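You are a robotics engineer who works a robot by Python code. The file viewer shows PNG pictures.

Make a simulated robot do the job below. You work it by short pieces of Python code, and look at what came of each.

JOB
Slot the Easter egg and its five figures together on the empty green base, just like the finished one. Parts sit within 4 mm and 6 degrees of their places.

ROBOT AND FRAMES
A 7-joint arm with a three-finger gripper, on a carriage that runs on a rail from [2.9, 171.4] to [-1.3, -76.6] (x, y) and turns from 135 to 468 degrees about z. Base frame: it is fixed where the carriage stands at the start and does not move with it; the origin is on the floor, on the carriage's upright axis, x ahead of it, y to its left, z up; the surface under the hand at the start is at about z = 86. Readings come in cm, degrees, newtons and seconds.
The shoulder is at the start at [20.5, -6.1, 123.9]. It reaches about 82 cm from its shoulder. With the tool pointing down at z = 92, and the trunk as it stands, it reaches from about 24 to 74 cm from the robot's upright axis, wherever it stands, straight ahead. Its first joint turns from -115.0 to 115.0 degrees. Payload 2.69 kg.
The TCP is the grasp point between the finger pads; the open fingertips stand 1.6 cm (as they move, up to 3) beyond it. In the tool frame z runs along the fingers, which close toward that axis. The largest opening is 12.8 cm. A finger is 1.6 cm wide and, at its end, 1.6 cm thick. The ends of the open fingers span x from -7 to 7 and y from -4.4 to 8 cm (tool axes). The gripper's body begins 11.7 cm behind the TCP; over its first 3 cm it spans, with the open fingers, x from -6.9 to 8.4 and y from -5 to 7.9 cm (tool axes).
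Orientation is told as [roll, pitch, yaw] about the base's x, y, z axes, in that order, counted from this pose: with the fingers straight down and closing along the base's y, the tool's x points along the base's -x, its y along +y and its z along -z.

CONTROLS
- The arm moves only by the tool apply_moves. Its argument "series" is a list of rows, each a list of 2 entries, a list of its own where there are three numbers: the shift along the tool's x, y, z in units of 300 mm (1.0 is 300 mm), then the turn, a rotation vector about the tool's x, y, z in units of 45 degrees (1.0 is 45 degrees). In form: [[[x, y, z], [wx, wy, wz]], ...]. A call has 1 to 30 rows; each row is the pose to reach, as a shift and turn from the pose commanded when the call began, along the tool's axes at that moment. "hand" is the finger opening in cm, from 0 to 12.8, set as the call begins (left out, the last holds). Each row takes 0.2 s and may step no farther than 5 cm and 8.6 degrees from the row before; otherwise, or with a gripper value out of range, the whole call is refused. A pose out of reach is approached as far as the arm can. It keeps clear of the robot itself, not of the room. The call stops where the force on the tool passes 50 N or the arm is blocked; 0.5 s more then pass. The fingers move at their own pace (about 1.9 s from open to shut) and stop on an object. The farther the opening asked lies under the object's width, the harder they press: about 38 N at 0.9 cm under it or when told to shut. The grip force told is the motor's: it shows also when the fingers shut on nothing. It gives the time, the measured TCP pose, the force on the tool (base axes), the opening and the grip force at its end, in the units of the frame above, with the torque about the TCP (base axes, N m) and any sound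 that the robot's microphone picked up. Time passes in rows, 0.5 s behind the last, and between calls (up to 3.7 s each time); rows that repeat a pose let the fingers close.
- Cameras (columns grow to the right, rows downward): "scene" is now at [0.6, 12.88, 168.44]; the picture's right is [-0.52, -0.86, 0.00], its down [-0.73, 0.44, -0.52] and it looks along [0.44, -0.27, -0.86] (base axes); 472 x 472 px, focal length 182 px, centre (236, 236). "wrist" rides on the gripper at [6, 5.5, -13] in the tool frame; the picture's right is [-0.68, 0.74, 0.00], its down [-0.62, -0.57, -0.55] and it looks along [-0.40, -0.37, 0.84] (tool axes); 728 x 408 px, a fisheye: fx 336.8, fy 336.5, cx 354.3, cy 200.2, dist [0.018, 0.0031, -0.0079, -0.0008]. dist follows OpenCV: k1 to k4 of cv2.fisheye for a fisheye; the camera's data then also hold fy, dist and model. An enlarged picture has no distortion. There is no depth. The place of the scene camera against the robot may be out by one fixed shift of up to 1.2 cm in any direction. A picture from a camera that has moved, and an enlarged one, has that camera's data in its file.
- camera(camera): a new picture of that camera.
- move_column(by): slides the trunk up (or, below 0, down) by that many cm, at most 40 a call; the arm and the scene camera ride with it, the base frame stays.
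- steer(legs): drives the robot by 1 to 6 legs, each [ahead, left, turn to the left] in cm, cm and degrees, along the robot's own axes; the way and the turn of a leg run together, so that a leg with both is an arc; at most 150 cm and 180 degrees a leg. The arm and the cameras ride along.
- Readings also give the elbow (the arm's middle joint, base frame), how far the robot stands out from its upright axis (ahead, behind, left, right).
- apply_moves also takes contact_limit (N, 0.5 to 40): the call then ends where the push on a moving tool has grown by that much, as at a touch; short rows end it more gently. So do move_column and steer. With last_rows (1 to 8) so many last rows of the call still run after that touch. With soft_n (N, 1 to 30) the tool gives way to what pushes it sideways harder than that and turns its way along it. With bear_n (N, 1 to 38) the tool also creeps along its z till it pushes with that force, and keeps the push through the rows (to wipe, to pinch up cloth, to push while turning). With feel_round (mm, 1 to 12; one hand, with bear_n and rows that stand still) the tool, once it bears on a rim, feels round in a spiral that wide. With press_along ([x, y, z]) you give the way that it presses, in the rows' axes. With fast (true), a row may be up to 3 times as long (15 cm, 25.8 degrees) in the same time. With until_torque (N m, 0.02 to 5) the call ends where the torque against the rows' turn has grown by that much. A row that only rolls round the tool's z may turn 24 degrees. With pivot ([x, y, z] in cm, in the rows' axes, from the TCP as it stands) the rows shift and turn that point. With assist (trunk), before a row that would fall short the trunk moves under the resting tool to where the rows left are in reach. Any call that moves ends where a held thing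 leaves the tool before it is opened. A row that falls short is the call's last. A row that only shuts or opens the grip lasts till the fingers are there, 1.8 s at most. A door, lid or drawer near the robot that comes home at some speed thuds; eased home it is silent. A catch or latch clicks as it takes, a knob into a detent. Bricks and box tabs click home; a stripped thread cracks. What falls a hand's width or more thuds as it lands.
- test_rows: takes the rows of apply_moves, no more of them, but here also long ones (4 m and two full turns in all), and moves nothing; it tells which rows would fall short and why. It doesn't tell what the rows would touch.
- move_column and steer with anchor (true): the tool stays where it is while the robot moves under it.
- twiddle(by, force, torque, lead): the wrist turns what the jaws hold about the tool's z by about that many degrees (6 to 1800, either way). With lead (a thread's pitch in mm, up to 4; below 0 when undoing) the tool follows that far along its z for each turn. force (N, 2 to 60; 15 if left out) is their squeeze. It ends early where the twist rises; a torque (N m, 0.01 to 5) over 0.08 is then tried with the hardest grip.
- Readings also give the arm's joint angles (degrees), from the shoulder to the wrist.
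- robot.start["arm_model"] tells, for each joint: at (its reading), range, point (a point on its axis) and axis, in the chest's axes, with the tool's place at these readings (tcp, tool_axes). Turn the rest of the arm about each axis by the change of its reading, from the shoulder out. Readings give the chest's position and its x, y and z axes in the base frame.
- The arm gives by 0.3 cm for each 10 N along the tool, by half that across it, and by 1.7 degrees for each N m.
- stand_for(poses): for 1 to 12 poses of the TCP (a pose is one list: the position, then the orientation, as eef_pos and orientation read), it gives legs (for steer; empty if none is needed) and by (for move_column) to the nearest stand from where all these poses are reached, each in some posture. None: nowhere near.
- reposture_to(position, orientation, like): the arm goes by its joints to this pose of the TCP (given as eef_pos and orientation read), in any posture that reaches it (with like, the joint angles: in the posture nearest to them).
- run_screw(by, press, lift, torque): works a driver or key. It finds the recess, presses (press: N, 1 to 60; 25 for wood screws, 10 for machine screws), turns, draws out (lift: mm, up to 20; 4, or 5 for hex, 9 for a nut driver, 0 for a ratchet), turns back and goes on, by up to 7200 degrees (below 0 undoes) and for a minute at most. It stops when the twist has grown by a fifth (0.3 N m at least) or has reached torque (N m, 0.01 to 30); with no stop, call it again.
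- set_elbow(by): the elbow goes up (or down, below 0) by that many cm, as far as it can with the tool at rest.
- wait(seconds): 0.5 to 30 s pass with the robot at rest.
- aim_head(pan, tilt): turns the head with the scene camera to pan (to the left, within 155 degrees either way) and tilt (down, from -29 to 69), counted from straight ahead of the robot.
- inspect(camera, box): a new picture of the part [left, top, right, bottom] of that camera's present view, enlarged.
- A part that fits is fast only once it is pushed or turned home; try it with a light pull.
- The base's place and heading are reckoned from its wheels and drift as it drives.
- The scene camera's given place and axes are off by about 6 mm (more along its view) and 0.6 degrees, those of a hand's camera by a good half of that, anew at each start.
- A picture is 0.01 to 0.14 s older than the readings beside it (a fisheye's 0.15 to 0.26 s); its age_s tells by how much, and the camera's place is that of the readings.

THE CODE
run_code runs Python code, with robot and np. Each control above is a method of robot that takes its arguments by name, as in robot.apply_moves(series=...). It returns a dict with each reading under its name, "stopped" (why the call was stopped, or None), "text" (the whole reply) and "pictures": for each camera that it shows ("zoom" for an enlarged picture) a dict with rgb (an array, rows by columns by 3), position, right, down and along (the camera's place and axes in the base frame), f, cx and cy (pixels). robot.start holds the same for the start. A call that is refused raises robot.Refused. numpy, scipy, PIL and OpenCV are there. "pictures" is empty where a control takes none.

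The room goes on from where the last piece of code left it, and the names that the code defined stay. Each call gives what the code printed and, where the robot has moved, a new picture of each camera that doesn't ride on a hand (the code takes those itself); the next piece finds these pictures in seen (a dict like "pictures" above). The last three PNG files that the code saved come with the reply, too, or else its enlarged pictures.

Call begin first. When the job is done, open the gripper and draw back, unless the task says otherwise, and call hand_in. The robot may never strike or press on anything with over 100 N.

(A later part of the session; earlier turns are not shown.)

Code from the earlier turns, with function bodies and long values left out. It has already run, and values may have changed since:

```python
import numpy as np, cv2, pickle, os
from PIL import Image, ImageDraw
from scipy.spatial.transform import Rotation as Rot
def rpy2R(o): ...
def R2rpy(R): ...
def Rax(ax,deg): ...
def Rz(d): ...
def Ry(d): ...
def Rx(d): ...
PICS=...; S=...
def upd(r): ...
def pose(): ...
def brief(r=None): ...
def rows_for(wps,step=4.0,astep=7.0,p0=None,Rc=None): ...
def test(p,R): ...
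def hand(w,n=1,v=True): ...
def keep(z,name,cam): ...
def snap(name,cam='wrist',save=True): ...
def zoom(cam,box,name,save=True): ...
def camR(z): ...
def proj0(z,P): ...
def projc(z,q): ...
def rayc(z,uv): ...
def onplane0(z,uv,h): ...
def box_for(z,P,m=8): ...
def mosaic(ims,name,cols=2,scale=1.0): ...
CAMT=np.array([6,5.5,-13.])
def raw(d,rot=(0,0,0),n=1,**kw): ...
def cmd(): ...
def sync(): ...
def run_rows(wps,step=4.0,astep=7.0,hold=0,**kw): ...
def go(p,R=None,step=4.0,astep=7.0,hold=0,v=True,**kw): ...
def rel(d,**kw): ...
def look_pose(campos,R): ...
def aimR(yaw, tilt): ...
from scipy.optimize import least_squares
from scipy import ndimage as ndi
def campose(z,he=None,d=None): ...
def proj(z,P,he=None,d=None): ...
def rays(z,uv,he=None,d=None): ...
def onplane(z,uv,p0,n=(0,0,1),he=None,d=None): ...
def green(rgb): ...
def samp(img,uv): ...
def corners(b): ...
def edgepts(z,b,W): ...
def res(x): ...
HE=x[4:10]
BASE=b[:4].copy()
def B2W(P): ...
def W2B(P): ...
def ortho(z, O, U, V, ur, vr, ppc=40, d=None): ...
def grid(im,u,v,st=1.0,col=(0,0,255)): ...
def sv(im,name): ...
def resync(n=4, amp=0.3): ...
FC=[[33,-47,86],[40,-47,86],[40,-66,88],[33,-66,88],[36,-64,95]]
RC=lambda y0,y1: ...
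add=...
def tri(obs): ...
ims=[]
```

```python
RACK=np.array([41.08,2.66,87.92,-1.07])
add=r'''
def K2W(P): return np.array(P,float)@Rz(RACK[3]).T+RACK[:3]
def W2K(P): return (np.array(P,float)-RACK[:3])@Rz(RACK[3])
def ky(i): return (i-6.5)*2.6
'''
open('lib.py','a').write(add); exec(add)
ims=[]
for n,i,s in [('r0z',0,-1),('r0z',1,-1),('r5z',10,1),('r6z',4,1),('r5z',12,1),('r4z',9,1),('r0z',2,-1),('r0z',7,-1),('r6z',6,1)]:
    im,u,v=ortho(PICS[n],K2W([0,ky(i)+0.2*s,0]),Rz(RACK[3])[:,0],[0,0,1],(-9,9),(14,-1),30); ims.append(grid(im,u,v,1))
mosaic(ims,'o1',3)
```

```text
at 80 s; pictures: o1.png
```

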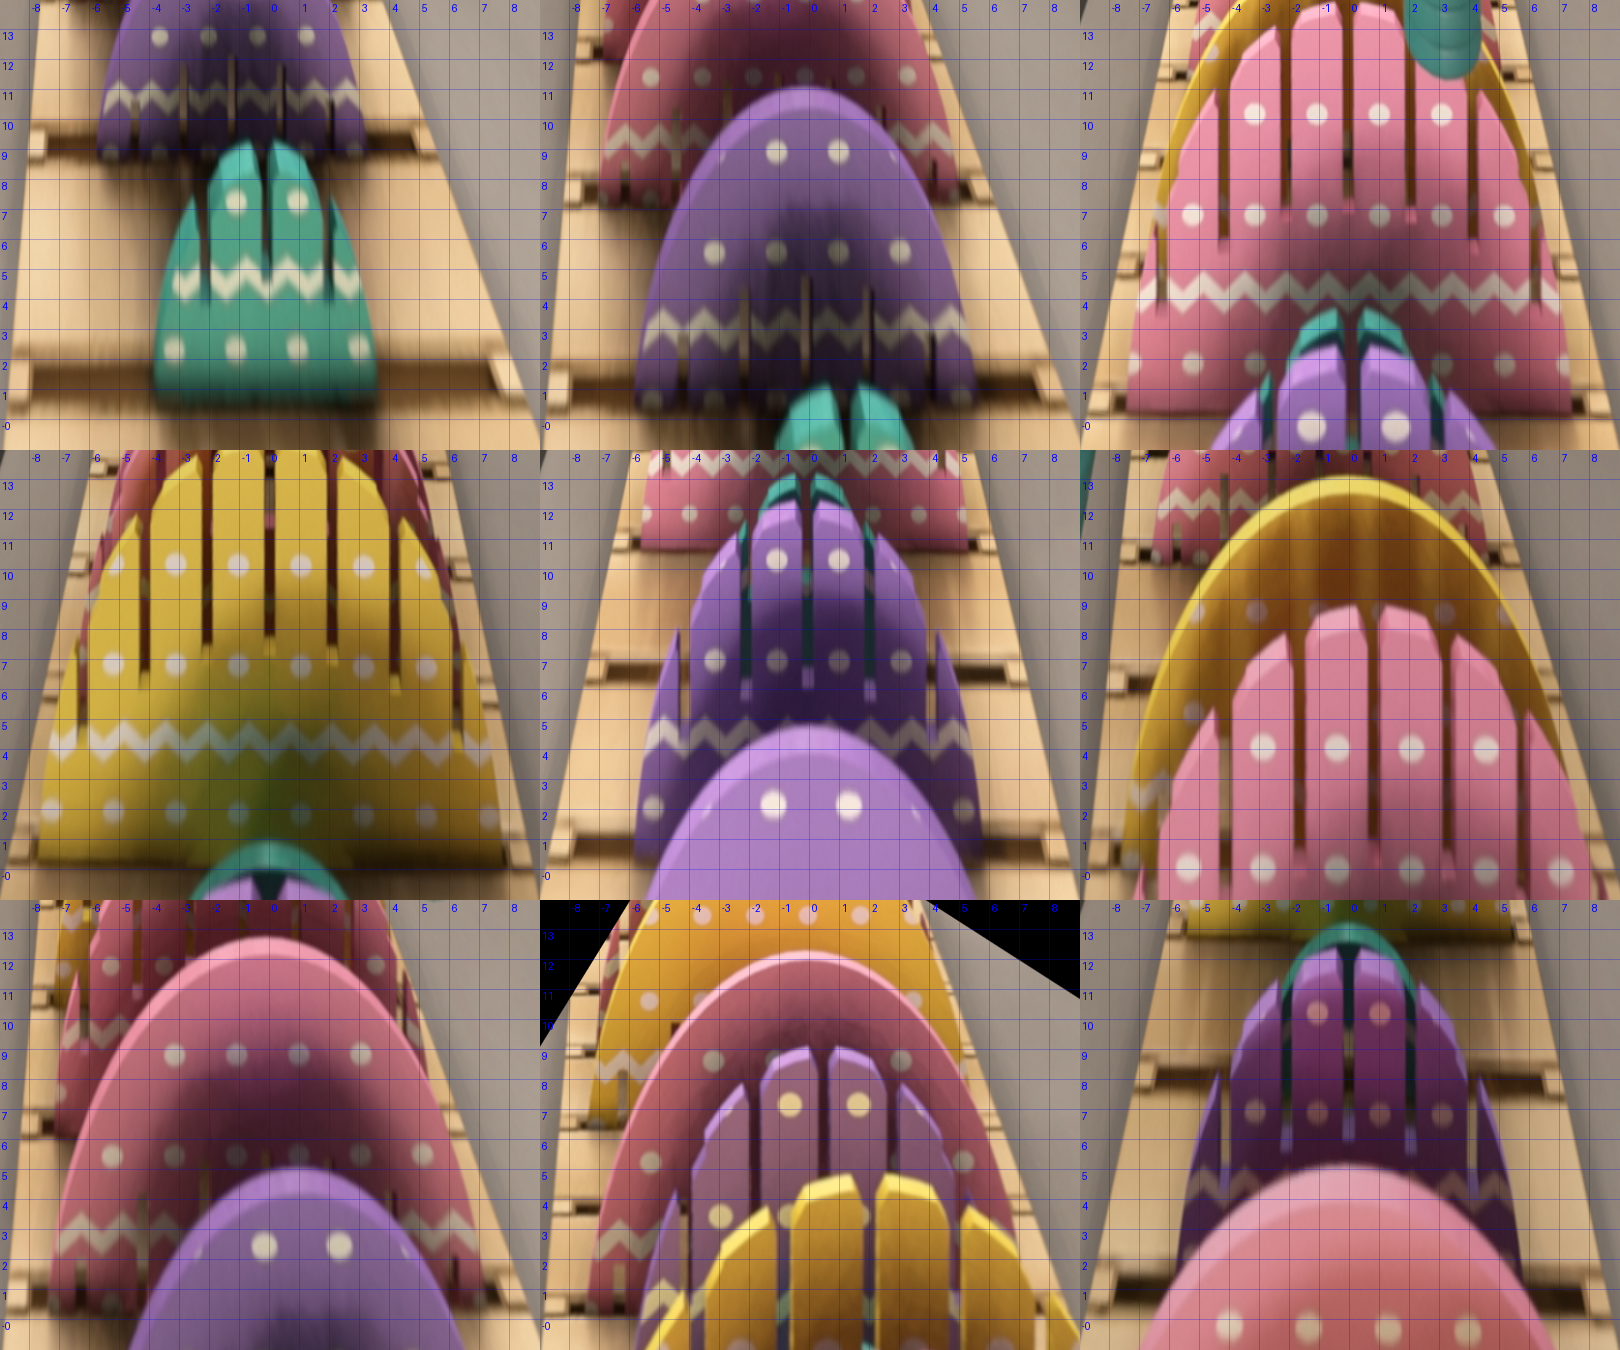

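```python
go([44,5,122],rpy2R([0,0,0]))
hand(1.4)
Rt=Rx(65)@rpy2R([0,0,0])
print(test([46,18,122],Rt))
go([46,18,122],Rt,hold=2)
upd(robot.aim_head(pan=5,tilt=48))
a=snap('gs',cam='scene',save=False)
p,R=pose()
uv=proj0(a,[p-R[:,2]*4])[0]; print(uv)
z=zoom('scene',[uv[0]-39,uv[1]-39,uv[0]+39,uv[1]+39],'gs0')
```

```text
t 81.5 pos [44.13, 5.01, 122.29] ori [0.3, 0.3, -0.3] F [-0.9, -0.2, 0.0] M [0.0, 0.02, 0.01] w 12.79 gf 0.1 stop None
t 83.2 pos [43.99, 5.04, 122.15] ori [0.2, 0.3, -0.2] F [-0.2, 0.5, 0.4] M [0.0, 0.02, -0.01] w 1.41 gf 0.1 stop None
every row is in reach
t 85.8 pos [46.07, 17.95, 122.3] ori [65.4, 0.1, -0.3] F [-0.6, 0.0, 0.2] M [-0.02, 0.01, 0.0] w 1.41 gf 0.1 stop None
[256.685 233.93 ]
at 87 s; pictures: scene, gs0.png
```

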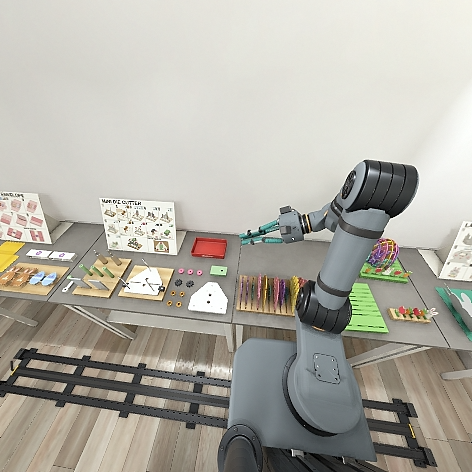

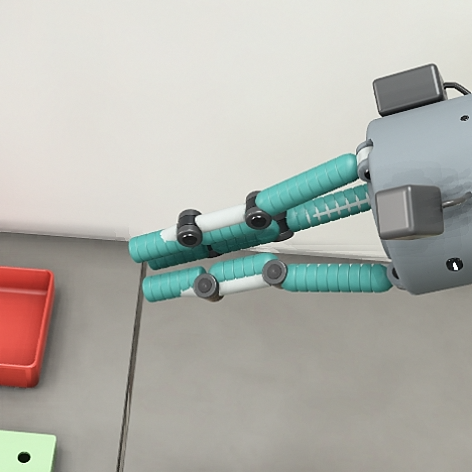

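```python
p=np.array([46,18,122.]); vd=p-a['position']; vd/=np.linalg.norm(vd)
zt=np.array([0,1,-0.15]); zt-=vd*(zt@vd); zt/=np.linalg.norm(zt); xt=-vd; yt=np.cross(zt,xt)
Rt=np.c_[xt,yt,zt]; print(R2rpy(Rt),test(p,Rt))
go(p,Rt,hold=2)
ims=[]
for w_ in [1.0,1.6,3.0]:
    hand(w_,n=2)
    a=snap('gs',cam='scene',save=False)
    p_,R=pose(); uv=proj0(a,[p_-R[:,2]*4])[0]
    z=zoom('scene',[uv[0]-39,uv[1]-39,uv[0]+39,uv[1]+39],'gs%d'%(w_*10),False)
    HE0=HE.copy(); HE=np.zeros(6)
    im,u,v=ortho(z,p_,R[:,2],R[:,1],(5,-13),(6,-6),50); HE=HE0
    ims.append(grid(im,u,v,1))
mosaic(ims,'o1',1)
```

```text
[84.617 48.212  0.44 ] every row is in reach
t 89.4 pos [45.98, 18.0, 122.3] ori [84.8, 48.4, 0.4] F [0.1, 0.6, 0.2] M [-0.02, -0.01, -0.01] w 1.41 gf 0.1 stop None
t 90.0 pos [45.98, 18.0, 122.31] ori [84.8, 48.4, 0.4] F [-0.2, 0.2, 0.4] M [0.01, 0.03, 0.01] w 1.0 gf 0.1 stop None
t 90.8 pos [45.97, 18.0, 122.31] ori [84.8, 48.4, 0.4] F [0.1, -0.6, -0.9] M [0.0, 0.06, 0.04] w 1.61 gf 0.4 stop None
t 91.6 pos [45.96, 18.0, 122.31] ori [84.8, 48.4, 0.4] F [-0.5, 0.2, 0.1] M [0.0, -0.03, 0.0] w 3.01 gf 0.1 stop None
at 92 s; pictures: scene, o1.png
```

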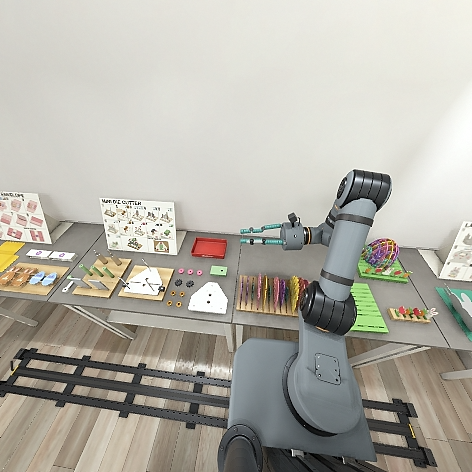

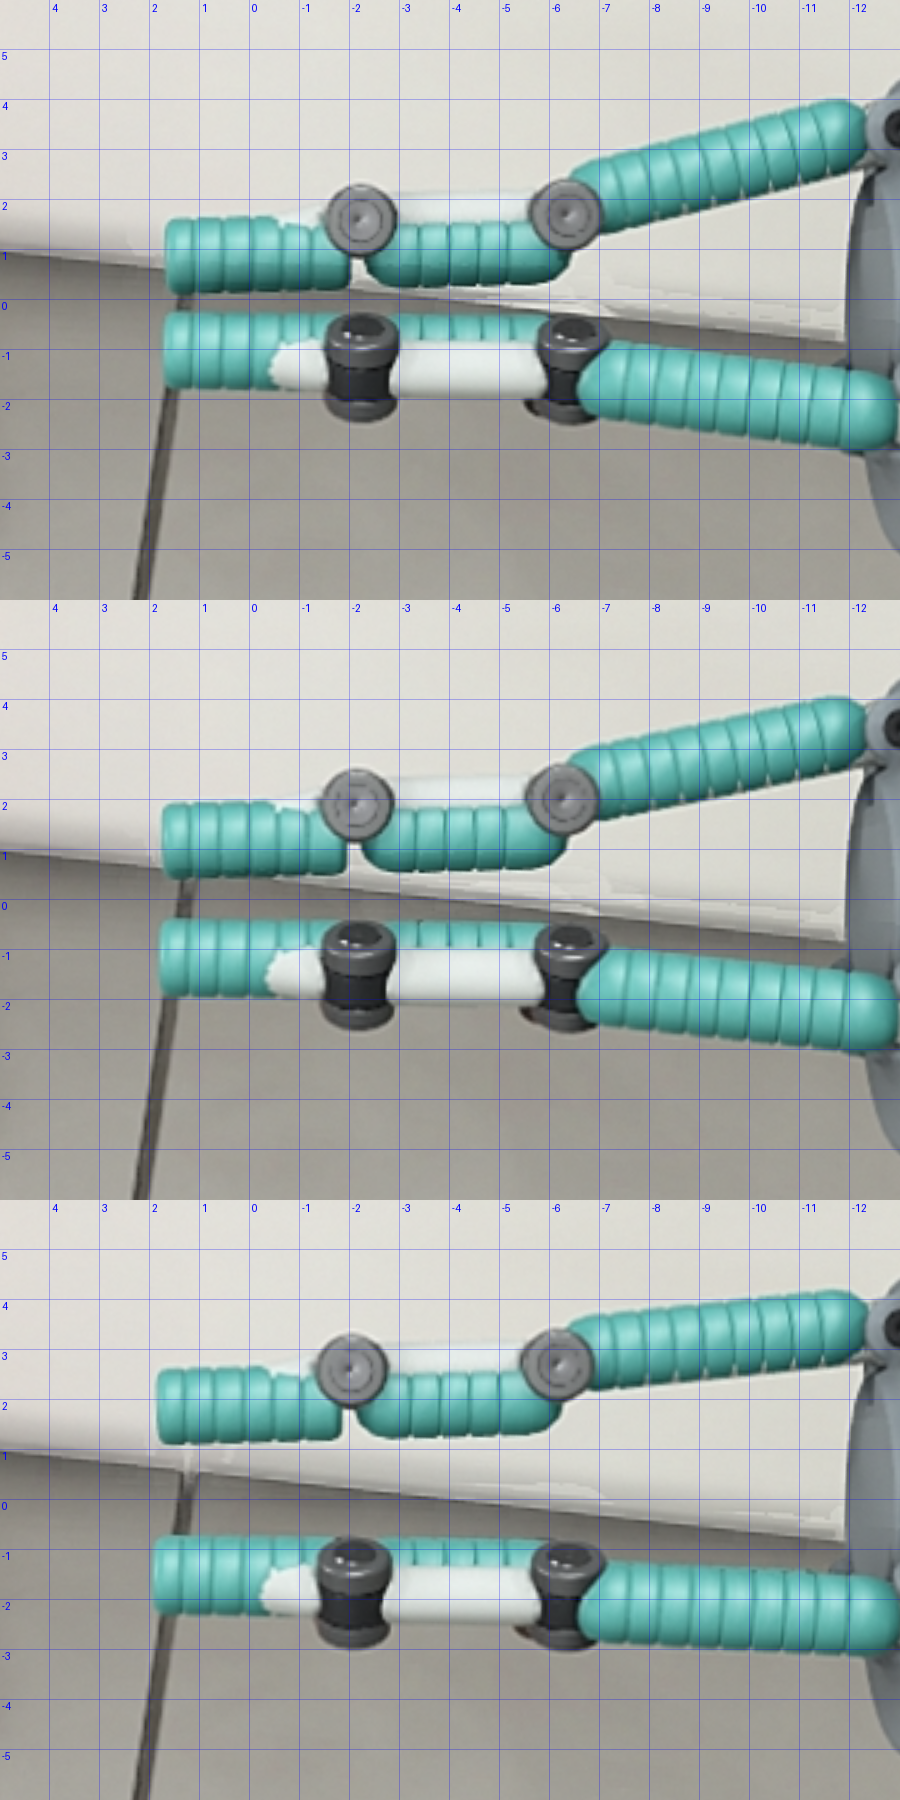

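```python
L=[z for z in PICS.values() if z['cam']=='wrist' and z.get('model')=='fisheye']
Ts=np.array([z['R'].T@(z['position']-z['tcp']) for z in L]); Rs=Rot.from_matrix([z['R'].T@camR(z) for z in L])
print(len(L),Ts.mean(0),Ts.std(0)); RTC=Rs.mean().as_matrix(); print(RTC, np.degrees((Rs*Rs.mean().inv()).as_rotvec()).std(0))
go([44,10,122],rpy2R([0,0,0]))
go([56,5,116],rpy2R([0,0,0]),hold=2)
for w_ in [5.0,3.0,1.6]:
    hand(w_,n=2); zoom('wrist',[255,85,465,295] if w_>4 else [275,105,435,265],'gw%d'%(w_*10),False)
add=r'''
def tcam(he=None):
    he=HE if he is None else he
    return CAMT+RTC@he[:3], RTC@Rot.from_rotvec(np.radians(he[3:6])).as_matrix()
def projT(z,P,he=None):
    p,Rc=tcam(he); return projc(z,(np.atleast_2d(P)-p)@Rc)
def draw(z,curves,col=(255,0,0)):
    I=Image.fromarray((z['rgb'] if isinstance(z,dict) else z).copy()); D=ImageDraw.Draw(I)
    for c in curves:
        c=np.asarray(c)-0.5
        if len(c)==1: D.ellipse([c[0,0]-2,c[0,1]-2,c[0,0]+2,c[0,1]+2],outline=col)
        else: D.line([tuple(q) for q in c],fill=col)
    return np.array(I)
'''
open('lib.py','a').write(add); exec(add)
ims=[]
for n in ['gw50','gw30','gw16']:
    z=PICS[n]; r=z['w']/2+0.8; th=np.linspace(0,2*np.pi,40); im=z['rgb']
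    for zt,col in [(1.6,(255,0,0)),(2.6,(0,0,255))]:
        cv=[projT(z,np.c_[r*np.cos(A)+0.8*np.cos(th),r*np.sin(A)+0.8*np.sin(th),th*0+zt]) for A in np.radians([90,210,330])]
        im=draw(im,cv,col)
    ims.append(im)
mosaic(ims,'o1',2)
```

```text
30 [  5.987   5.426 -12.807] [0.133 0.107 0.052]
[[-0.677 -0.615 -0.404]
 [ 0.736 -0.566 -0.371]
 [-0.    -0.549  0.836]] [0.066 0.064 0.114]
t 94.9 pos [43.94, 10.01, 122.35] ori [0.1, 0.0, -0.2] F [-0.4, 0.1, 0.9] M [0.03, 0.02, -0.01] w 3.01 gf 0.1 stop None
t 97.0 pos [56.0, 5.07, 116.16] ori [0.2, 0.3, -0.2] F [-0.4, -0.6, 1.0] M [-0.04, -0.01, -0.01] w 3.01 gf 0.0 stop None
t 97.9 pos [56.0, 5.08, 116.16] ori [0.1, 0.3, -0.1] F [0.3, 1.0, -0.1] M [0.0, 0.01, 0.01] w 5.01 gf 0.0 stop None
t 99.3 pos [55.99, 5.08, 116.16] ori [0.2, 0.3, -0.1] F [1.2, -0.4, -0.2] M [0.01, 0.0, 0.03] w 2.98 gf 0.1 stop None
t 100.1 pos [55.92, 5.1, 116.1] ori [0.2, 0.3, -0.1] F [-0.7, -0.5, 0.6] M [0.01, 0.02, 0.0] w 1.57 gf 0.1 stop None
at 100 s; pictures: scene, o1.png
```

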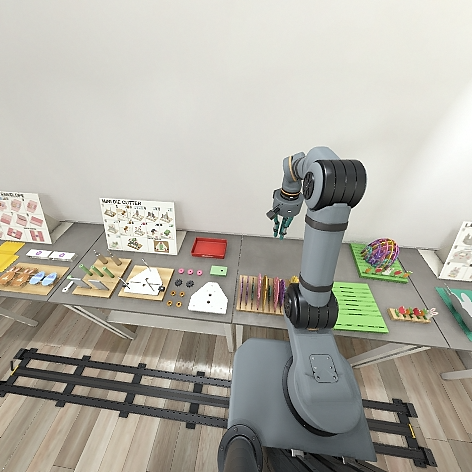

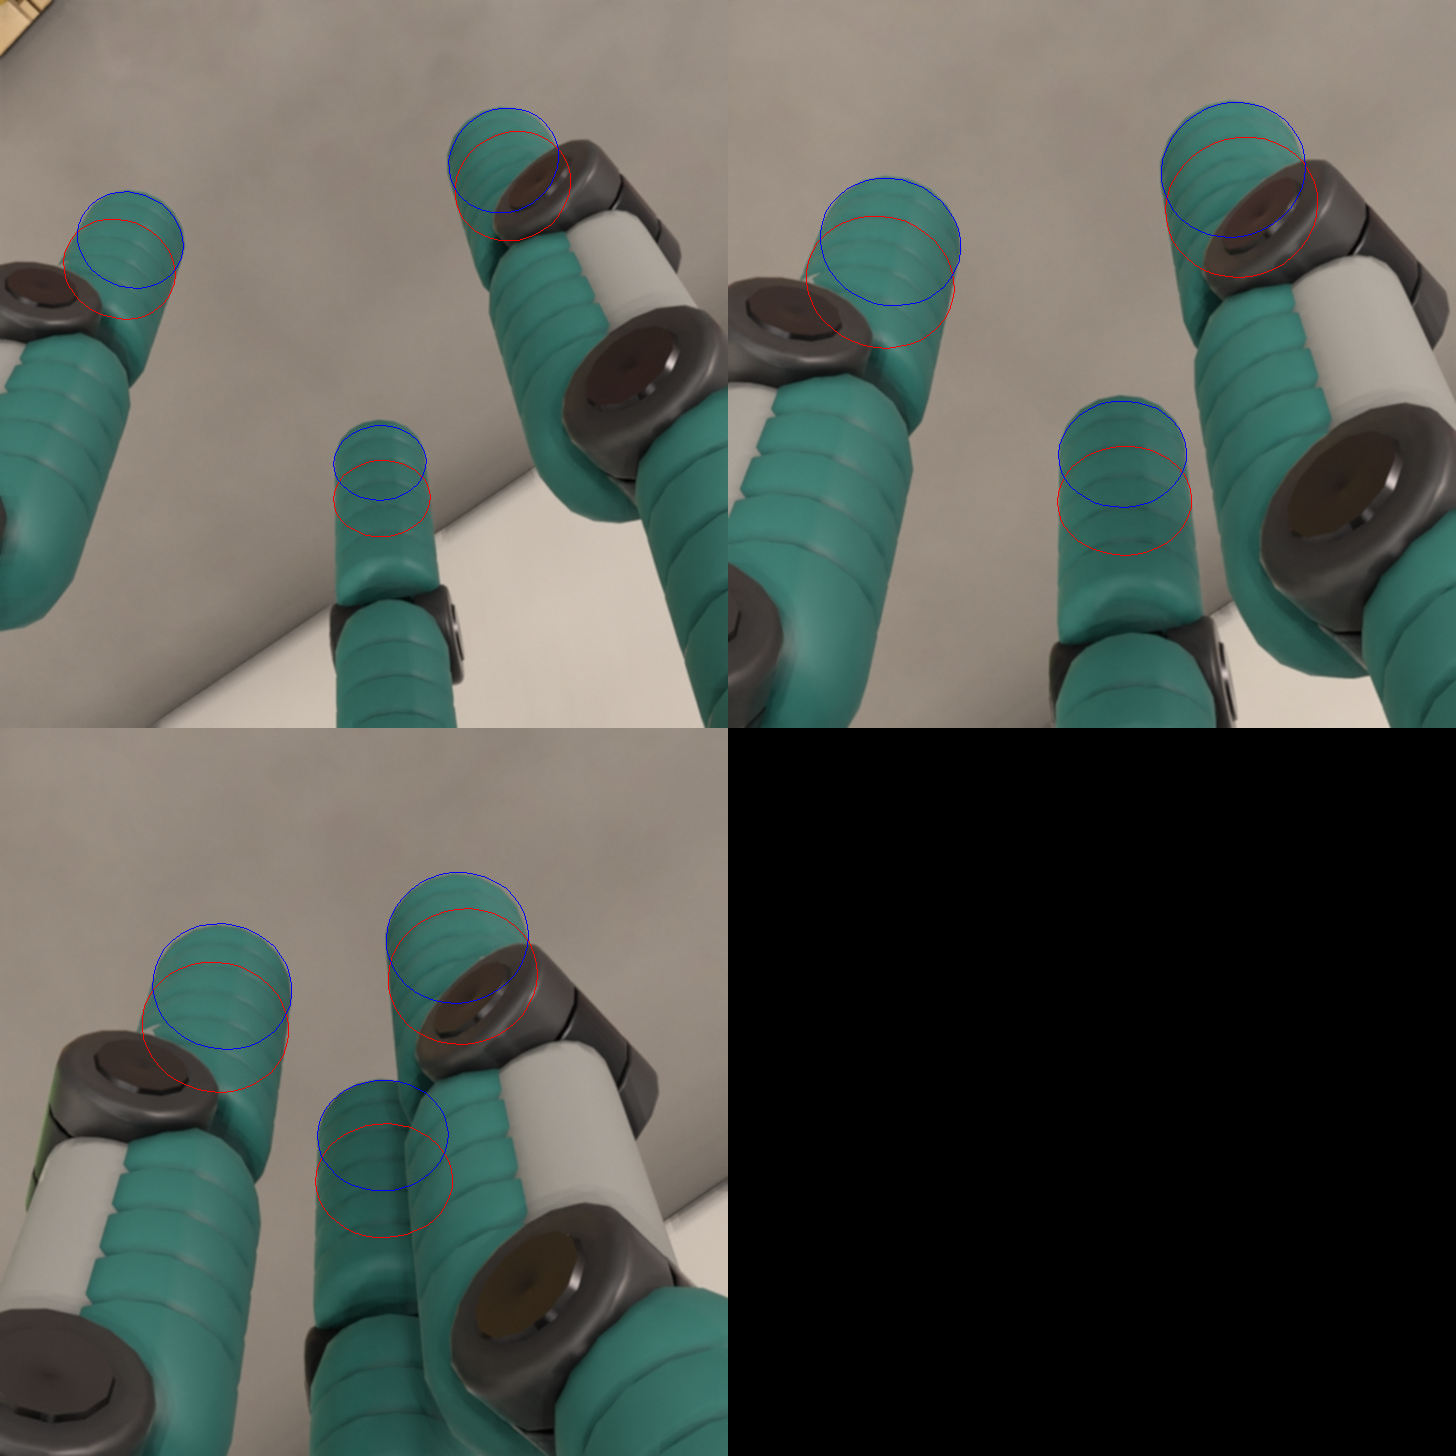

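```python
CAMT=np.array([6.0,5.48,-12.81])
Rk=Rz(RACK[3])
rowsim=[]
for n in ['r1z','r2z','r3z','r5z','r6z']:
    out=[]
    for s in [-1,1]:
        im,u,v=ortho(PICS[n],K2W([0,0,0]),Rk[:,1],Rk[:,0],(-19,19),(s*8.4-0.8,s*8.4+0.8),40)
        g=im.astype(float).mean(2)[24:40].mean(0)
        offs=[]
        for i in range(14):
            ds=np.arange(-0.4,0.4,0.01)
            f=lambda y:np.interp(y,u,g)
            sc=[f(ky(i)+d-0.23)+f(ky(i)+d+0.23)-f(ky(i)+d)-0.5*f(ky(i)+d-0.5)-0.5*f(ky(i)+d+0.5) for d in ds]
            if min(sc)<-35 and f(ky(i)-1)>60 and f(ky(i)+1)>60: offs.append((i,round(ds[np.argmin(sc)],2)))
        print(n,s,[(i,float(o)) for i,o in offs])
        rowsim.append(im)
mosaic(rowsim,'o1',1)
go([45,-15,114],rpy2R([0,0,0]))
hand(1.1,n=2)
pt=B2W([-6.9,0,0]); go([pt[0],pt[1],105],rpy2R([0,0,30])); resync(6)
go([pt[0],pt[1],91.7],rpy2R([0,0,30]),hold=2); print(S['err'])
for k in range(14):
    r=rel([0,0,-0.1],hold=3,v=False); print(S['cp'][2],r['eef_pos'][2],r['mean force'],r['moment'])
    if r['mean force'][2]>2.5: break
rel([0,0,3])
```

```text
r1z -1 [(0, -0.18), (1, -0.18), (2, -0.19), (3, -0.18), (4, -0.19), (5, -0.2), (6, -0.19), (7, -0.2), (8, -0.2)]
r1z 1 [(0, -0.05), (1, -0.05), (2, -0.07), (3, -0.08), (4, -0.07), (5, -0.08), (6, -0.09), (7, -0.09), (8, -0.09), (9, -0.1), (10, -0.1)]
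r2z -1 [(0, 0.03), (1, 0.01), (2, 0.01), (3, 0.0), (4, -0.01), (5, -0.01), (6, -0.02), (7, -0.02), (8, -0.02), (9, -0.01), (10, -0.01), (11, -0.01)]
r2z 1 [(0, 0.1), (1, 0.08), (2, 0.08), (3, 0.07), (4, 0.08), (5, 0.06), (6, 0.06), (7, 0.04), (8, 0.06), (9, 0.05), (10, 0.06), (11, 0.07), (12, 0.07)]
r3z -1 [(4, -0.03), (5, -0.04), (6, -0.05), (7, -0.06), (8, -0.08), (9, -0.08), (10, -0.09), (11, -0.1), (12, -0.1), (13, -0.09)]
r3z 1 [(4, 0.03), (5, -0.01), (6, -0.02), (7, -0.02), (8, -0.02), (9, -0.04), (10, -0.04), (11, -0.04), (12, -0.04), (13, -0.02)]
r5z -1 [(0, -0.01), (1, -0.02), (2, -0.04), (3, -0.04), (4, -0.06), (5, -0.09), (6, -0.11), (7, -0.09), (8, -0.12), (9, -0.12), (10, -0.13), (11, -0.14), (12, -0.14), (13, -0.16)]
r5z 1 [(4, -0.02), (5, -0.04), (6, -0.07), (7, -0.07), (8, -0.07), (9, -0.07), (10, -0.09), (11, -0.1), (12, -0.11), (13, -0.1)]
r6z -1 [(0, -0.19), (1, -0.15), (2, -0.15), (3, -0.15), (4, -0.14), (5, -0.14), (6, -0.14)]
r6z 1 [(0, -0.05), (1, -0.06), (2, -0.04), (3, -0.04), (4, -0.02), (5, -0.03), (6, -0.03), (7, -0.03)]
t 102.4 pos [44.97, -14.74, 114.25] ori [0.1, 0.3, -0.1] F [-0.5, -0.3, -0.1] M [-0.02, -0.02, -0.02] w 1.57 gf 0.0 stop None
t 103.4 pos [44.96, -14.79, 114.2] ori [0.1, 0.3, -0.1] F [-0.6, -0.4, 0.4] M [0.01, -0.01, -0.02] w 1.07 gf 0.1 stop None
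t 105.0 pos [32.55, -31.58, 105.09] ori [0.1, -0.3, 30.1] F [0.1, -0.8, 0.3] M [-0.02, -0.03, 0.0] w 1.07 gf 0.0 stop None
resync [-0.095  0.139  0.083] [ 0.017 -0.029 -0.05 ]
t 110.6 pos [32.75, -31.55, 91.75] ori [0.2, -0.1, 29.9] F [0.0, -0.1, 0.5] M [0.01, -0.01, 0.02] w 1.07 gf 0.1 stop None
[-0.057  0.019  0.05 ]
91.6 91.68 [0.05, 0.11, -0.08] [-0.01, 0.03, -0.01]
91.5 91.45 [-0.06, 0.16, 0.0] [-0.02, -0.01, 0.01]
91.4 91.24 [0.4, 0.05, 0.1] [-0.01, 0.02, -0.05]
91.30000000000001 91.24 [-0.34, -0.31, -0.31] [-0.02, -0.02, 0.0]
91.20000000000002 91.16 [-0.22, -0.01, -0.47] [-0.02, -0.01, 0.01]
91.10000000000002 91.17 [-0.54, -0.05, -0.09] [0.0, -0.03, 0.0]
91.00000000000003 91.08 [0.01, 0.35, 0.82] [-0.04, 0.0, 0.0]
90.90000000000003 91.08 [0.26, -0.01, 3.01] [-0.03, 0.01, 0.02]
t 118.6 pos [32.9, -31.63, 93.94] ori [0.2, 0.0, 29.9] F [0.1, 0.6, -0.2] M [0.0, 0.0, -0.01] w 1.07 gf 0.0 stop None
at 119 s; pictures: scene, o1.png
```

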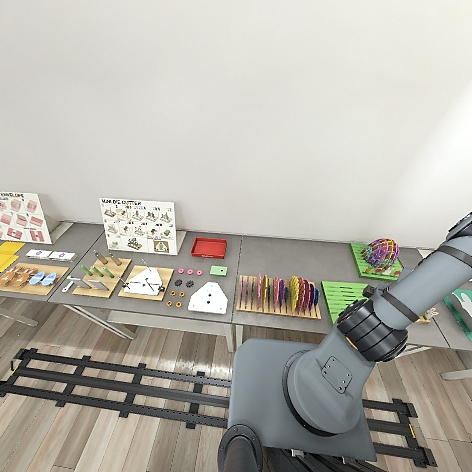

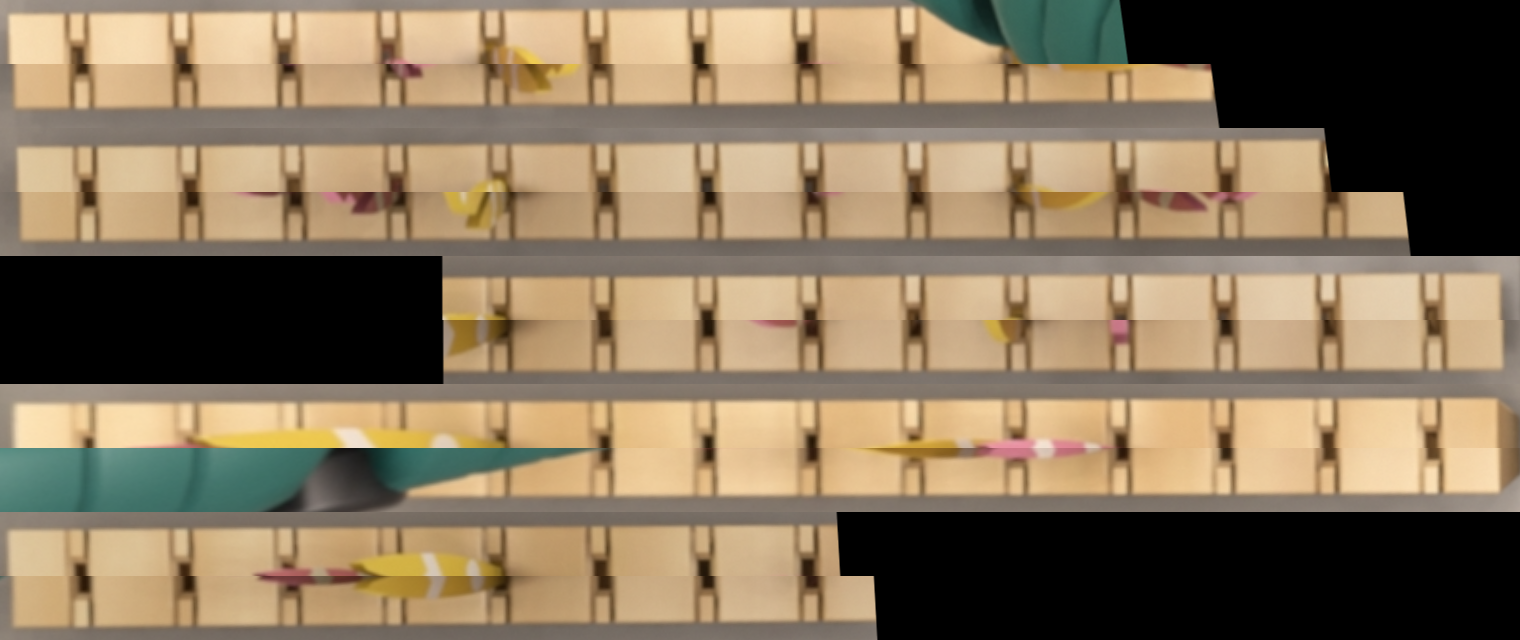

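```python
RACK=np.array([40.95,2.60,87.92,-0.77]); ZT=91.02
add=r'''
def base_edges(z,W,d=None,N=60):
    C=B2W([[-11,-11,0],[11,-11,0],[11,11,0],[-11,11,0]])
    rgb=z['rgb'].astype(float); G=ndi.gaussian_filter(green(z['rgb']),0.7); Lm=ndi.gaussian_filter(rgb[...,1],0.7); out=[]
    H,Wd=G.shape; cb=W2B(campose(z,d=d)[0])
    inside=[cb[1]>-10.7,cb[0]<10.7,cb[1]<10.7,cb[0]>-10.7]
    outside=[cb[1]<-13,cb[0]>13,cb[1]>13,cb[0]<-13]
    for e in range(4):
        if not(inside[e] or outside[e]): continue
        A,B=C[e],C[(e+1)%4]
        for t in np.linspace(0.02,0.98,N):
            P=A+(B-A)*t
            u=proj(z,[P,A+(B-A)*(t+0.01),P+0.02*(BASE[:3]-P)],d=d); tn=u[1]-u[0]; tn/=np.linalg.norm(tn); n=np.array([-tn[1],tn[0]])
            if n@(u[0]-u[2])<0:n=-n
            s=np.arange(-W-4,W+4.01,0.25); q=u[0]+s[:,None]*n
            if q.min()<3 or q[:,0].max()>Wd-3 or q[:,1].max()>H-3: continue
            g=samp(G if inside[e] else Lm,q); dg=-np.gradient(g); i=np.argmax(ndi.uniform_filter1d(dg,5))
            if i<14 or i>len(s)-15: continue
            a_,b_=g[i-14],g[i+14]
            ca=rgb[int(q[i-14,1]),int(q[i-14,0])]; cb_=rgb[int(q[i+14,1]),int(q[i+14,0])]
            if not(ca[1]>ca[0]*1.08 and ca[0]>ca[2]*1.05): continue
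            if inside[e]:
                if a_<30 or b_>12 or b_<-8 or cb_.max()-cb_.min()>0.25*cb_.max(): continue
            else:
                if a_-b_<25 or not(cb_[1]>cb_[0]*1.08 and cb_[0]>cb_[2]*1.05): continue
            frac=np.clip((g[i-14:i+15]-b_)/(a_-b_),0,1).sum()-0.5
            out.append((e,*(u[0]+n*(s[i-14]+frac*0.25))))
    return np.array(out).reshape(-1,3)
def locate(zs,v=True):
    if isinstance(zs,dict): zs=[zs]
    d=np.zeros(6)
    for W in [14,5]:
        E=[base_edges(z,W*max(0.4,z['f']/800),d) for z in zs]
        def res(d,raw=False):
            rr=[]
            for z,e in zip(zs,E):
                if len(e)==0: continue
                P=W2B(onplane(z,e[:,1:],BASE[2],d=d))
                rr.append(np.choose(e[:,0].astype(int),[-P[:,1]-11,P[:,0]-11,P[:,1]-11,-P[:,0]-11]))
            r=np.concatenate(rr)
            if raw: return r
            r=r/0.015; r=np.sign(r)*np.sqrt(2*np.log1p(r*r/2)) if W<10 else np.sign(r)*np.sqrt(2*(np.sqrt(1+r*r)-1))
            return np.r_[r*0.5,d[:3]/0.12,d[3:]/np.array([0.08,0.08,0.15])]
        d=least_squares(res,d).x
    for z in zs: z['d']=d
    r=res(d,True); e=np.concatenate([e[:,0] for e in E])
    if v: print('locate',np.bincount(e.astype(int),minlength=4),'mad %.3f'%np.median(np.abs(r)),d)
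    return toolpose(zs[0])
def toolpose(z):
    pc,Rc=campose(z); pt,Rt=tcam(); R=Rc@Rt.T
    return pc-R@pt,R
def basezoom(name,save=False):
    a=snap(name,save=False)
    g=np.array([[x,y,0] for x in np.linspace(-11,11,7) for y in np.linspace(-11,11,7)])
    bx=box_for(a,B2W(g),6); bx[0]=max(bx[0],110); bx[2]=min(bx[2],620)
    z=zoom('wrist',bx,name+'z',save)
    return a,z
'''
open('lib.py','a').write(add); exec(add)
pt=B2W([-2,0,0]); go([pt[0],pt[1],99],rpy2R([0,0,31.6]))
for d in [(0,0,0),(0,0,0),(0,0,2),(0,0,0),(0,0,-2),(0,0,0),(0,0,2),(0,0,-2),(0,0,0),(1,0,0),(-1,0,0),(0,1,0),(0,-1,0),(0,0,0)]:
    r=rel(d,v=False); a,z=basezoom('t')
    p,R=locate([z],v=False)
    print(d,'read',S['err'],'vis',p-S['cp'],R2rpy(R),r['chest position'])
locate([a]); locate([z]); sv(draw(z,[[q] for q in base_edges(z,5)[:,1:]]),'o1')
```

```text
t 119.5 pos [37.59, -31.49, 99.03] ori [0.1, 0.0, 31.5] F [-0.5, 0.0, 0.2] M [0.03, 0.01, -0.01] w 1.07 gf 0.0 stop None
(0, 0, 0) read [-0.085 -0.007 -0.01 ] vis [-0.125 -0.191  0.045] [ 0.108  0.015 31.481] [-0.02, 0.11, 125.89]
(0, 0, 0) read [-0.095 -0.027 -0.02 ] vis [-0.111 -0.145  0.056] [ 0.109 -0.019 31.479] [-0.02, 0.09, 125.89]
(0, 0, 2) read [-0.015 -0.137  0.01 ] vis [-0.111 -0.141  0.027] [ 0.142 -0.002 31.454] [0.01, 0.05, 125.89]
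(0, 0, 0) read [-0.035 -0.097  0.04 ] vis [-0.043 -0.196  0.087] [ 0.121  0.013 31.451] [-0.03, 0.11, 125.89]
(0, 0, -2) read [-0.025 -0.167  0.16 ] vis [-0.059 -0.152  0.141] [ 0.205  0.078 31.521] [-0.01, 0.07, 125.89]
(0, 0, 0) read [-0.015 -0.157  0.17 ] vis [-0.099 -0.143  0.102] [ 0.091  0.015 31.482] [0.01, 0.07, 125.89]
(0, 0, 2) read [ 0.065 -0.107  0.05 ] vis [-0.102 -0.148  0.104] [ 0.115 -0.032 31.427] [0.02, 0.06, 125.89]
(0, 0, -2) read [ 0.035 -0.117  0.09 ] vis [-0.008 -0.231 -0.036] [ 0.166  0.054 31.538] [-0.06, 0.11, 125.89]
(0, 0, 0) read [-0.045 -0.077  0.06 ] vis [ 0.023 -0.161 -0.032] [ 0.131  0.005 31.48 ] [-0.05, 0.1, 125.89]
(1, 0, 0) read [ 0.055 -0.067 -0.01 ] vis [ 0.007 -0.107 -0.026] [ 0.205  0.082 31.451] [-0.05, 0.08, 125.89]
(-1, 0, 0) read [-0.015 -0.177  0.01 ] vis [ 0.25  -0.238  0.01 ] [ 0.05  -0.031 31.545] [-0.02, -0.04, 125.91]
(0, 1, 0) read [ 0.015 -0.167  0.12 ] vis [-0.099 -0.291  0.002] [ 0.042  0.011 31.445] [-0.04, -0.02, 125.95]
(0, -1, 0) read [-0.005 -0.127 -0.04 ] vis [-0.062 -0.35   0.018] [ 0.166 -0.026 31.463] [-0.06, -0.03, 125.95]
(0, 0, 0) read [ 0.025 -0.147 -0.06 ] vis [ 0.035 -0.249  0.016] [ 0.151  0.012 31.495] [-0.06, -0.06, 125.95]
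locate [53 18 53 19] mad 0.006 [-0.03  -0.004 -0.223  0.026 -0.001 -0.155]
locate [54 19 60 57] mad 0.002 [-0.049  0.007 -0.209 -0.023  0.013 -0.147]
at 127 s; pictures: scene, o1.png
```

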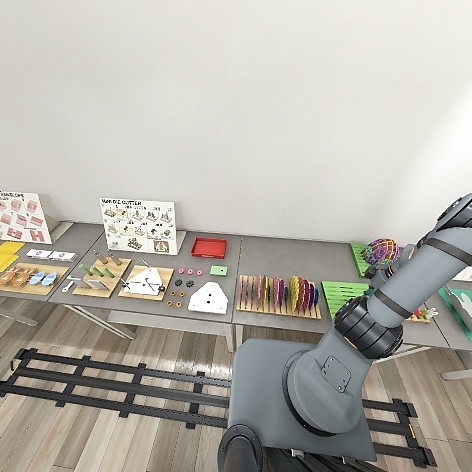

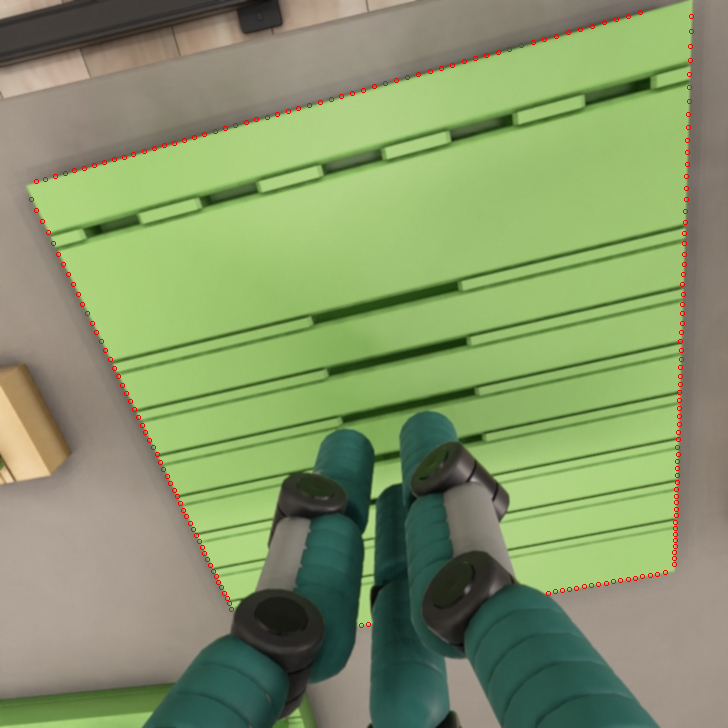

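```python
def meas():
    a=snap('t',save=False); p,R=locate([a],v=False); return p,R
rel([3,3,0],v=False)
for k in range(14):
    p,R=meas(); r=S['last']
    print(r['t'],'read',pose()[0]-S['cp'],'vis',p-S['cp'],R2rpy(R),r['chest position'],r['robot x, y, heading'])
    upd(robot.wait(seconds=0.5))
print('slow')
rel([-3,-3,0],v=False,step=0.4)
for k in range(8):
    p,R=meas(); r=S['last']
    print(r['t'],'read',pose()[0]-S['cp'],'vis',p-S['cp'],R2rpy(R),r['chest position'],r['robot x, y, heading'])
    upd(robot.wait(seconds=0.5))
```

```text
128.2 read [ 0.035 -0.037  0.02 ] vis [ 0.008 -0.198  0.018] [ 0.137  0.127 31.592] [-0.08, -0.07, 125.95] [0.05, -0.24, -0.1]
128.7 read [0.045 0.003 0.02 ] vis [ 0.089 -0.169  0.021] [ 0.163 -0.017 31.523] [-0.07, -0.06, 125.95] [0.05, -0.24, -0.1]
129.2 read [0.045 0.003 0.02 ] vis [ 0.075 -0.184  0.021] [ 0.163 -0.014 31.489] [-0.06, -0.05, 125.95] [0.05, -0.24, -0.1]
129.7 read [0.045 0.003 0.02 ] vis [ 0.077 -0.19   0.017] [ 0.16  -0.006 31.476] [-0.06, -0.05, 125.95] [0.05, -0.24, -0.1]
130.2 read [0.045 0.003 0.02 ] vis [ 0.077 -0.19   0.017] [ 0.163 -0.004 31.484] [-0.06, -0.05, 125.95] [0.05, -0.24, -0.1]
130.7 read [0.045 0.003 0.02 ] vis [ 0.074 -0.191  0.019] [ 0.161 -0.017 31.481] [-0.06, -0.05, 125.95] [0.05, -0.24, -0.1]
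131.2 read [0.045 0.003 0.02 ] vis [ 0.076 -0.194  0.02 ] [ 0.18  -0.011 31.488] [-0.06, -0.05, 125.95] [0.05, -0.24, -0.1]
131.7 read [0.045 0.003 0.02 ] vis [ 0.075 -0.192  0.021] [ 0.171 -0.011 31.481] [-0.06, -0.05, 125.95] [0.05, -0.24, -0.1]
132.2 read [0.045 0.003 0.02 ] vis [ 0.078 -0.19   0.018] [ 0.163 -0.006 31.482] [-0.06, -0.05, 125.95] [0.05, -0.24, -0.1]
132.8 read [0.045 0.003 0.02 ] vis [ 0.074 -0.192  0.018] [ 0.169 -0.013 31.488] [-0.06, -0.05, 125.95] [0.05, -0.24, -0.1]
133.3 read [0.045 0.003 0.02 ] vis [ 0.076 -0.189  0.017] [ 0.159 -0.006 31.485] [-0.06, -0.05, 125.95] [0.05, -0.24, -0.1]
133.8 read [0.045 0.003 0.02 ] vis [ 0.078 -0.191  0.019] [ 0.17  -0.001 31.479] [-0.06, -0.05, 125.95] [0.05, -0.24, -0.1]
134.3 read [0.045 0.003 0.02 ] vis [ 0.077 -0.191  0.019] [ 0.164 -0.008 31.484] [-0.06, -0.05, 125.95] [0.05, -0.24, -0.1]
134.8 read [0.045 0.003 0.02 ] vis [ 0.075 -0.192  0.018] [ 0.171 -0.008 31.481] [-0.06, -0.05, 125.95] [0.05, -0.24, -0.1]
slow
137.9 read [ 0.085 -0.157 -0.13 ] vis [ 0.062 -0.064 -0.088] [ 0.157 -0.102 31.521] [-0.08, -0.06, 125.95] [0.05, -0.24, -0.1]
138.4 read [ 0.115 -0.137 -0.14 ] vis [ 0.02  -0.182 -0.084] [ 0.122 -0.057 31.462] [-0.06, -0.05, 125.95] [0.05, -0.24, -0.1]
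138.9 read [ 0.115 -0.127 -0.14 ] vis [ 0.032 -0.171 -0.085] [ 0.128 -0.049 31.483] [-0.06, -0.05, 125.95] [0.05, -0.24, -0.1]
139.4 read [ 0.115 -0.127 -0.14 ] vis [ 0.031 -0.17  -0.085] [ 0.125 -0.043 31.471] [-0.06, -0.05, 125.95] [0.05, -0.24, -0.1]
139.9 read [ 0.115 -0.127 -0.14 ] vis [ 0.028 -0.173 -0.082] [ 0.127 -0.054 31.474] [-0.06, -0.05, 125.95] [0.05, -0.24, -0.1]
140.4 read [ 0.115 -0.127 -0.14 ] vis [ 0.029 -0.173 -0.085] [ 0.123 -0.058 31.481] [-0.06, -0.05, 125.95] [0.05, -0.24, -0.1]
140.9 read [ 0.115 -0.127 -0.14 ] vis [ 0.029 -0.172 -0.083] [ 0.122 -0.048 31.464] [-0.06, -0.05, 125.95] [0.05, -0.24, -0.1]
141.4 read [ 0.115 -0.127 -0.14 ] vis [ 0.028 -0.173 -0.083] [ 0.122 -0.058 31.48 ] [-0.06, -0.05, 125.95] [0.05, -0.24, -0.1]
at 142 s; pictures: scene
```

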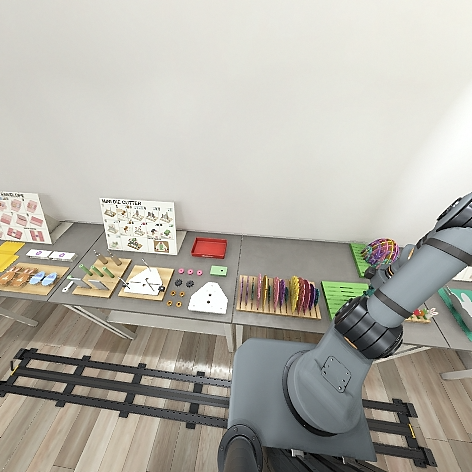

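```python
add=r'''
NC=np.array([np.cos(np.radians(210)),np.sin(np.radians(210)),0]); TC=np.cross([0,0,1.],NC); OFF=0.325
def settle(s=1.0):
    return upd(robot.wait(seconds=s))
def mv(p,R=None,vel=12.,avel=28.,st=1.0,v=False,**kw):
    p=np.array(p,float); p0,Rc=cmd()
    if R is None: R=Rc
    rv=Rot.from_matrix(Rc.T@R).as_rotvec()
    T=max(np.linalg.norm(p-p0)/vel,np.degrees(np.linalg.norm(rv))/avel)*1.45
    n=int(max(2,np.ceil(T/0.2))); s=0.5-0.5*np.cos(np.pi*np.arange(1,n+1)/n)
    wps=[(p0+(p-p0)*a,Rc@Rot.from_rotvec(rv*a).as_matrix()) for a in s]
    m=int(np.ceil(n/28)); k=int(np.ceil(n/m))
    for i in range(0,n,k):
        r=run_rows(wps[i:i+k],step=4.9,astep=8.4,**kw)
        if r['stopped'] or 'short' in r['text']: brief(r); return r
    if st: r=settle(st)
    if v: brief(r)
    return r
def mrel(d,**kw): return mv(cmd()[0]+np.array(d,float),**kw)
def resync(n=6,amp=0.1,v=True):
    es=[];rs=[]
    for i in range(n):
        r=rel([0,0,amp*(1 if i%2==0 else -1)],v=False,hold=2)
        c=robot.camera(camera='wrist')['pictures']['wrist']
        es.append(S['err']); es.append(c['position']-S['cR']@np.array([5.99,5.43,-12.81])-S['cp'])
        rs.append(Rot.from_matrix(pose()[1]@S['cR'].T).as_rotvec())
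    rv=np.mean(rs,0); R=Rot.from_rotvec(rv).as_matrix()@S['cR']
    es=np.array(es); es[1::2]+=(S['cR']-R)@np.array([5.99,5.43,-12.81])
    e=es.mean(0)
    S['cp']=S['cp']+e; S['cR']=R
    if v: print('resync',e,np.degrees(rv),'sd',es.std(0))
def Ryaw(a): return rpy2R([0,0,a])
def pick_pose(i,tip,psi=-60,du=0.):
    R=Ryaw(psi+RACK[3]); p=K2W([du,ky(i),0])-R@NC*OFF; p[2]=ZT+tip
    return p,R
def plate_ortho(z,P0,U,ur=(-9,9),vr=(15,-2.5),ppc=40):
    im,u,v=ortho(z,P0,U,[0,0,1],ur,vr,ppc); return grid(im,u,v,1)
'''
open('lib.py','a').write(add); exec(add)
mv([38,-25,108],Ryaw(-60)); hand(1.7,n=2,v=False)
p,R=pick_pose(0,6.5)
mv(p+[0,0,9.5],R); mv(p+[0,0,5.0],R); resync(); mv(p+[0,0,5.0],R,v=True)
a=snap('p0'); z=zoom('wrist',[260,40,460,240],'p0z',False)
def fingers_below(z,tip_z,w):
    p,R=cmd(); r=w/2+0.8; th=np.linspace(0,2*np.pi,40)
    return [proj(z,np.c_[(np.c_[r*np.cos(A)+0.8*np.cos(th),r*np.sin(A)+0.8*np.sin(th),th*0]@R.T+p)[:,:2],th*0+tip_z]) for A in np.radians([90,210,330])]
sv(draw(z,fingers_below(z,87.92+7.9,1.7)),'o1')
```

```text
resync [ 0.135 -0.132  0.03 ] [ 0.038  0.136 -0.03 ] sd [0.058 0.084 0.075]
t 159.7 pos [40.78, -13.87, 102.51] ori [-0.1, 0.1, -60.8] F [-0.1, 0.2, 0.2] M [0.01, 0.0, 0.05] w 1.68 gf 0.0 stop None
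at 160 s; pictures: scene, p0.png, o1.png
```

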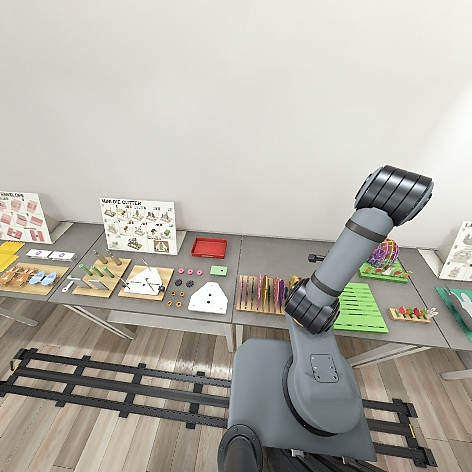

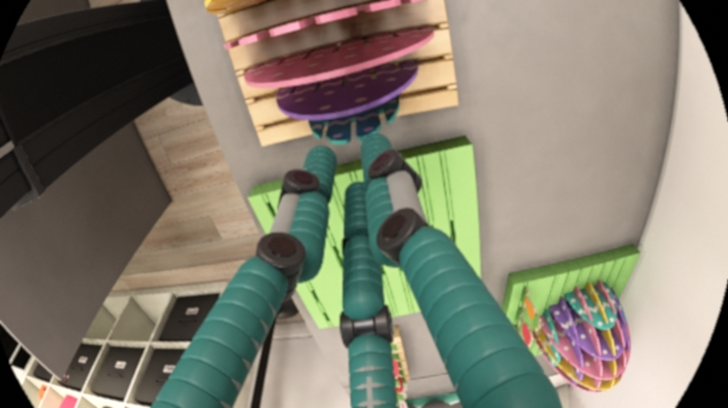

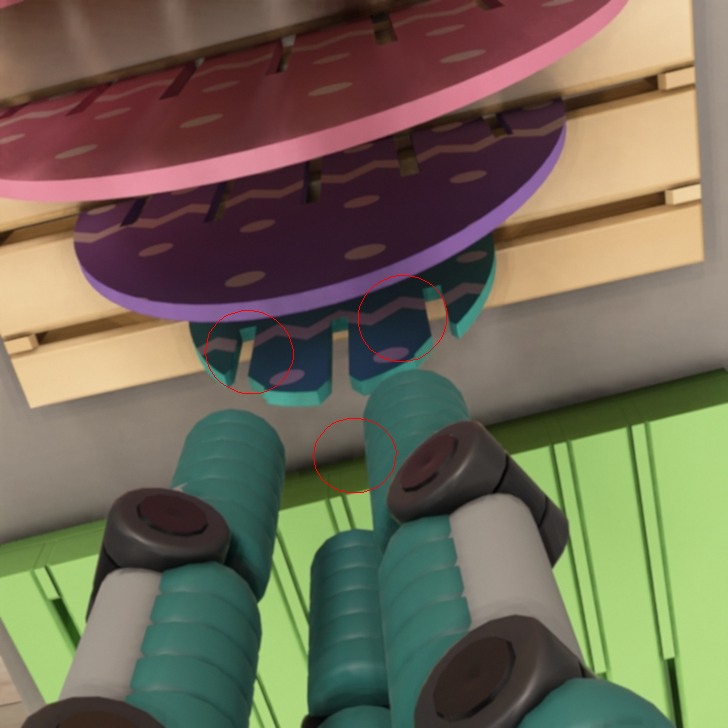

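```python
r=mv(p,R,vel=2.,contact_limit=4,v=True); print(r['text'])
z=zoom('wrist',[260,40,460,240],'p1z')
```

```text
t 164.8 pos [40.65, -13.99, 97.54] ori [-0.1, 0.1, -60.8] F [0.2, -0.5, -0.2] M [0.01, -0.01, 0.01] w 1.68 gf 0.1 stop None
t: 164.8
eef_pos: [40.65, -13.99, 97.54]
orientation: [-0.1, 0.1, -60.8]
contact_force: [0.2, -0.5, -0.2]
mean force: [0.11, 0.2, -0.22]
moment: [0.01, -0.01, 0.01]
grip_width: 1.68
gripper_force: 0.1
joint angles: [-11.0, 52.2, 33.1, 137.9, -3.0, 10.5, 17.4]
elbow: [35.33, -9.24, 148.17]
trunk travel left (down, up): [-87.6, 11.4]
robot x, y, heading: [0.05, -0.24, -0.1]
stands out: [47.7, 21.8, 192.6, 97.8]
chest position: [0.06, -0.09, 125.79]
chest axes: [[1.0, 0.0, 0.0], [0.0, 1.0, 0.0], [0.0, 0.0, 1.0]]
head pan, tilt: [5.0, 47.9]
at 165 s; pictures: scene, p1z.png
```

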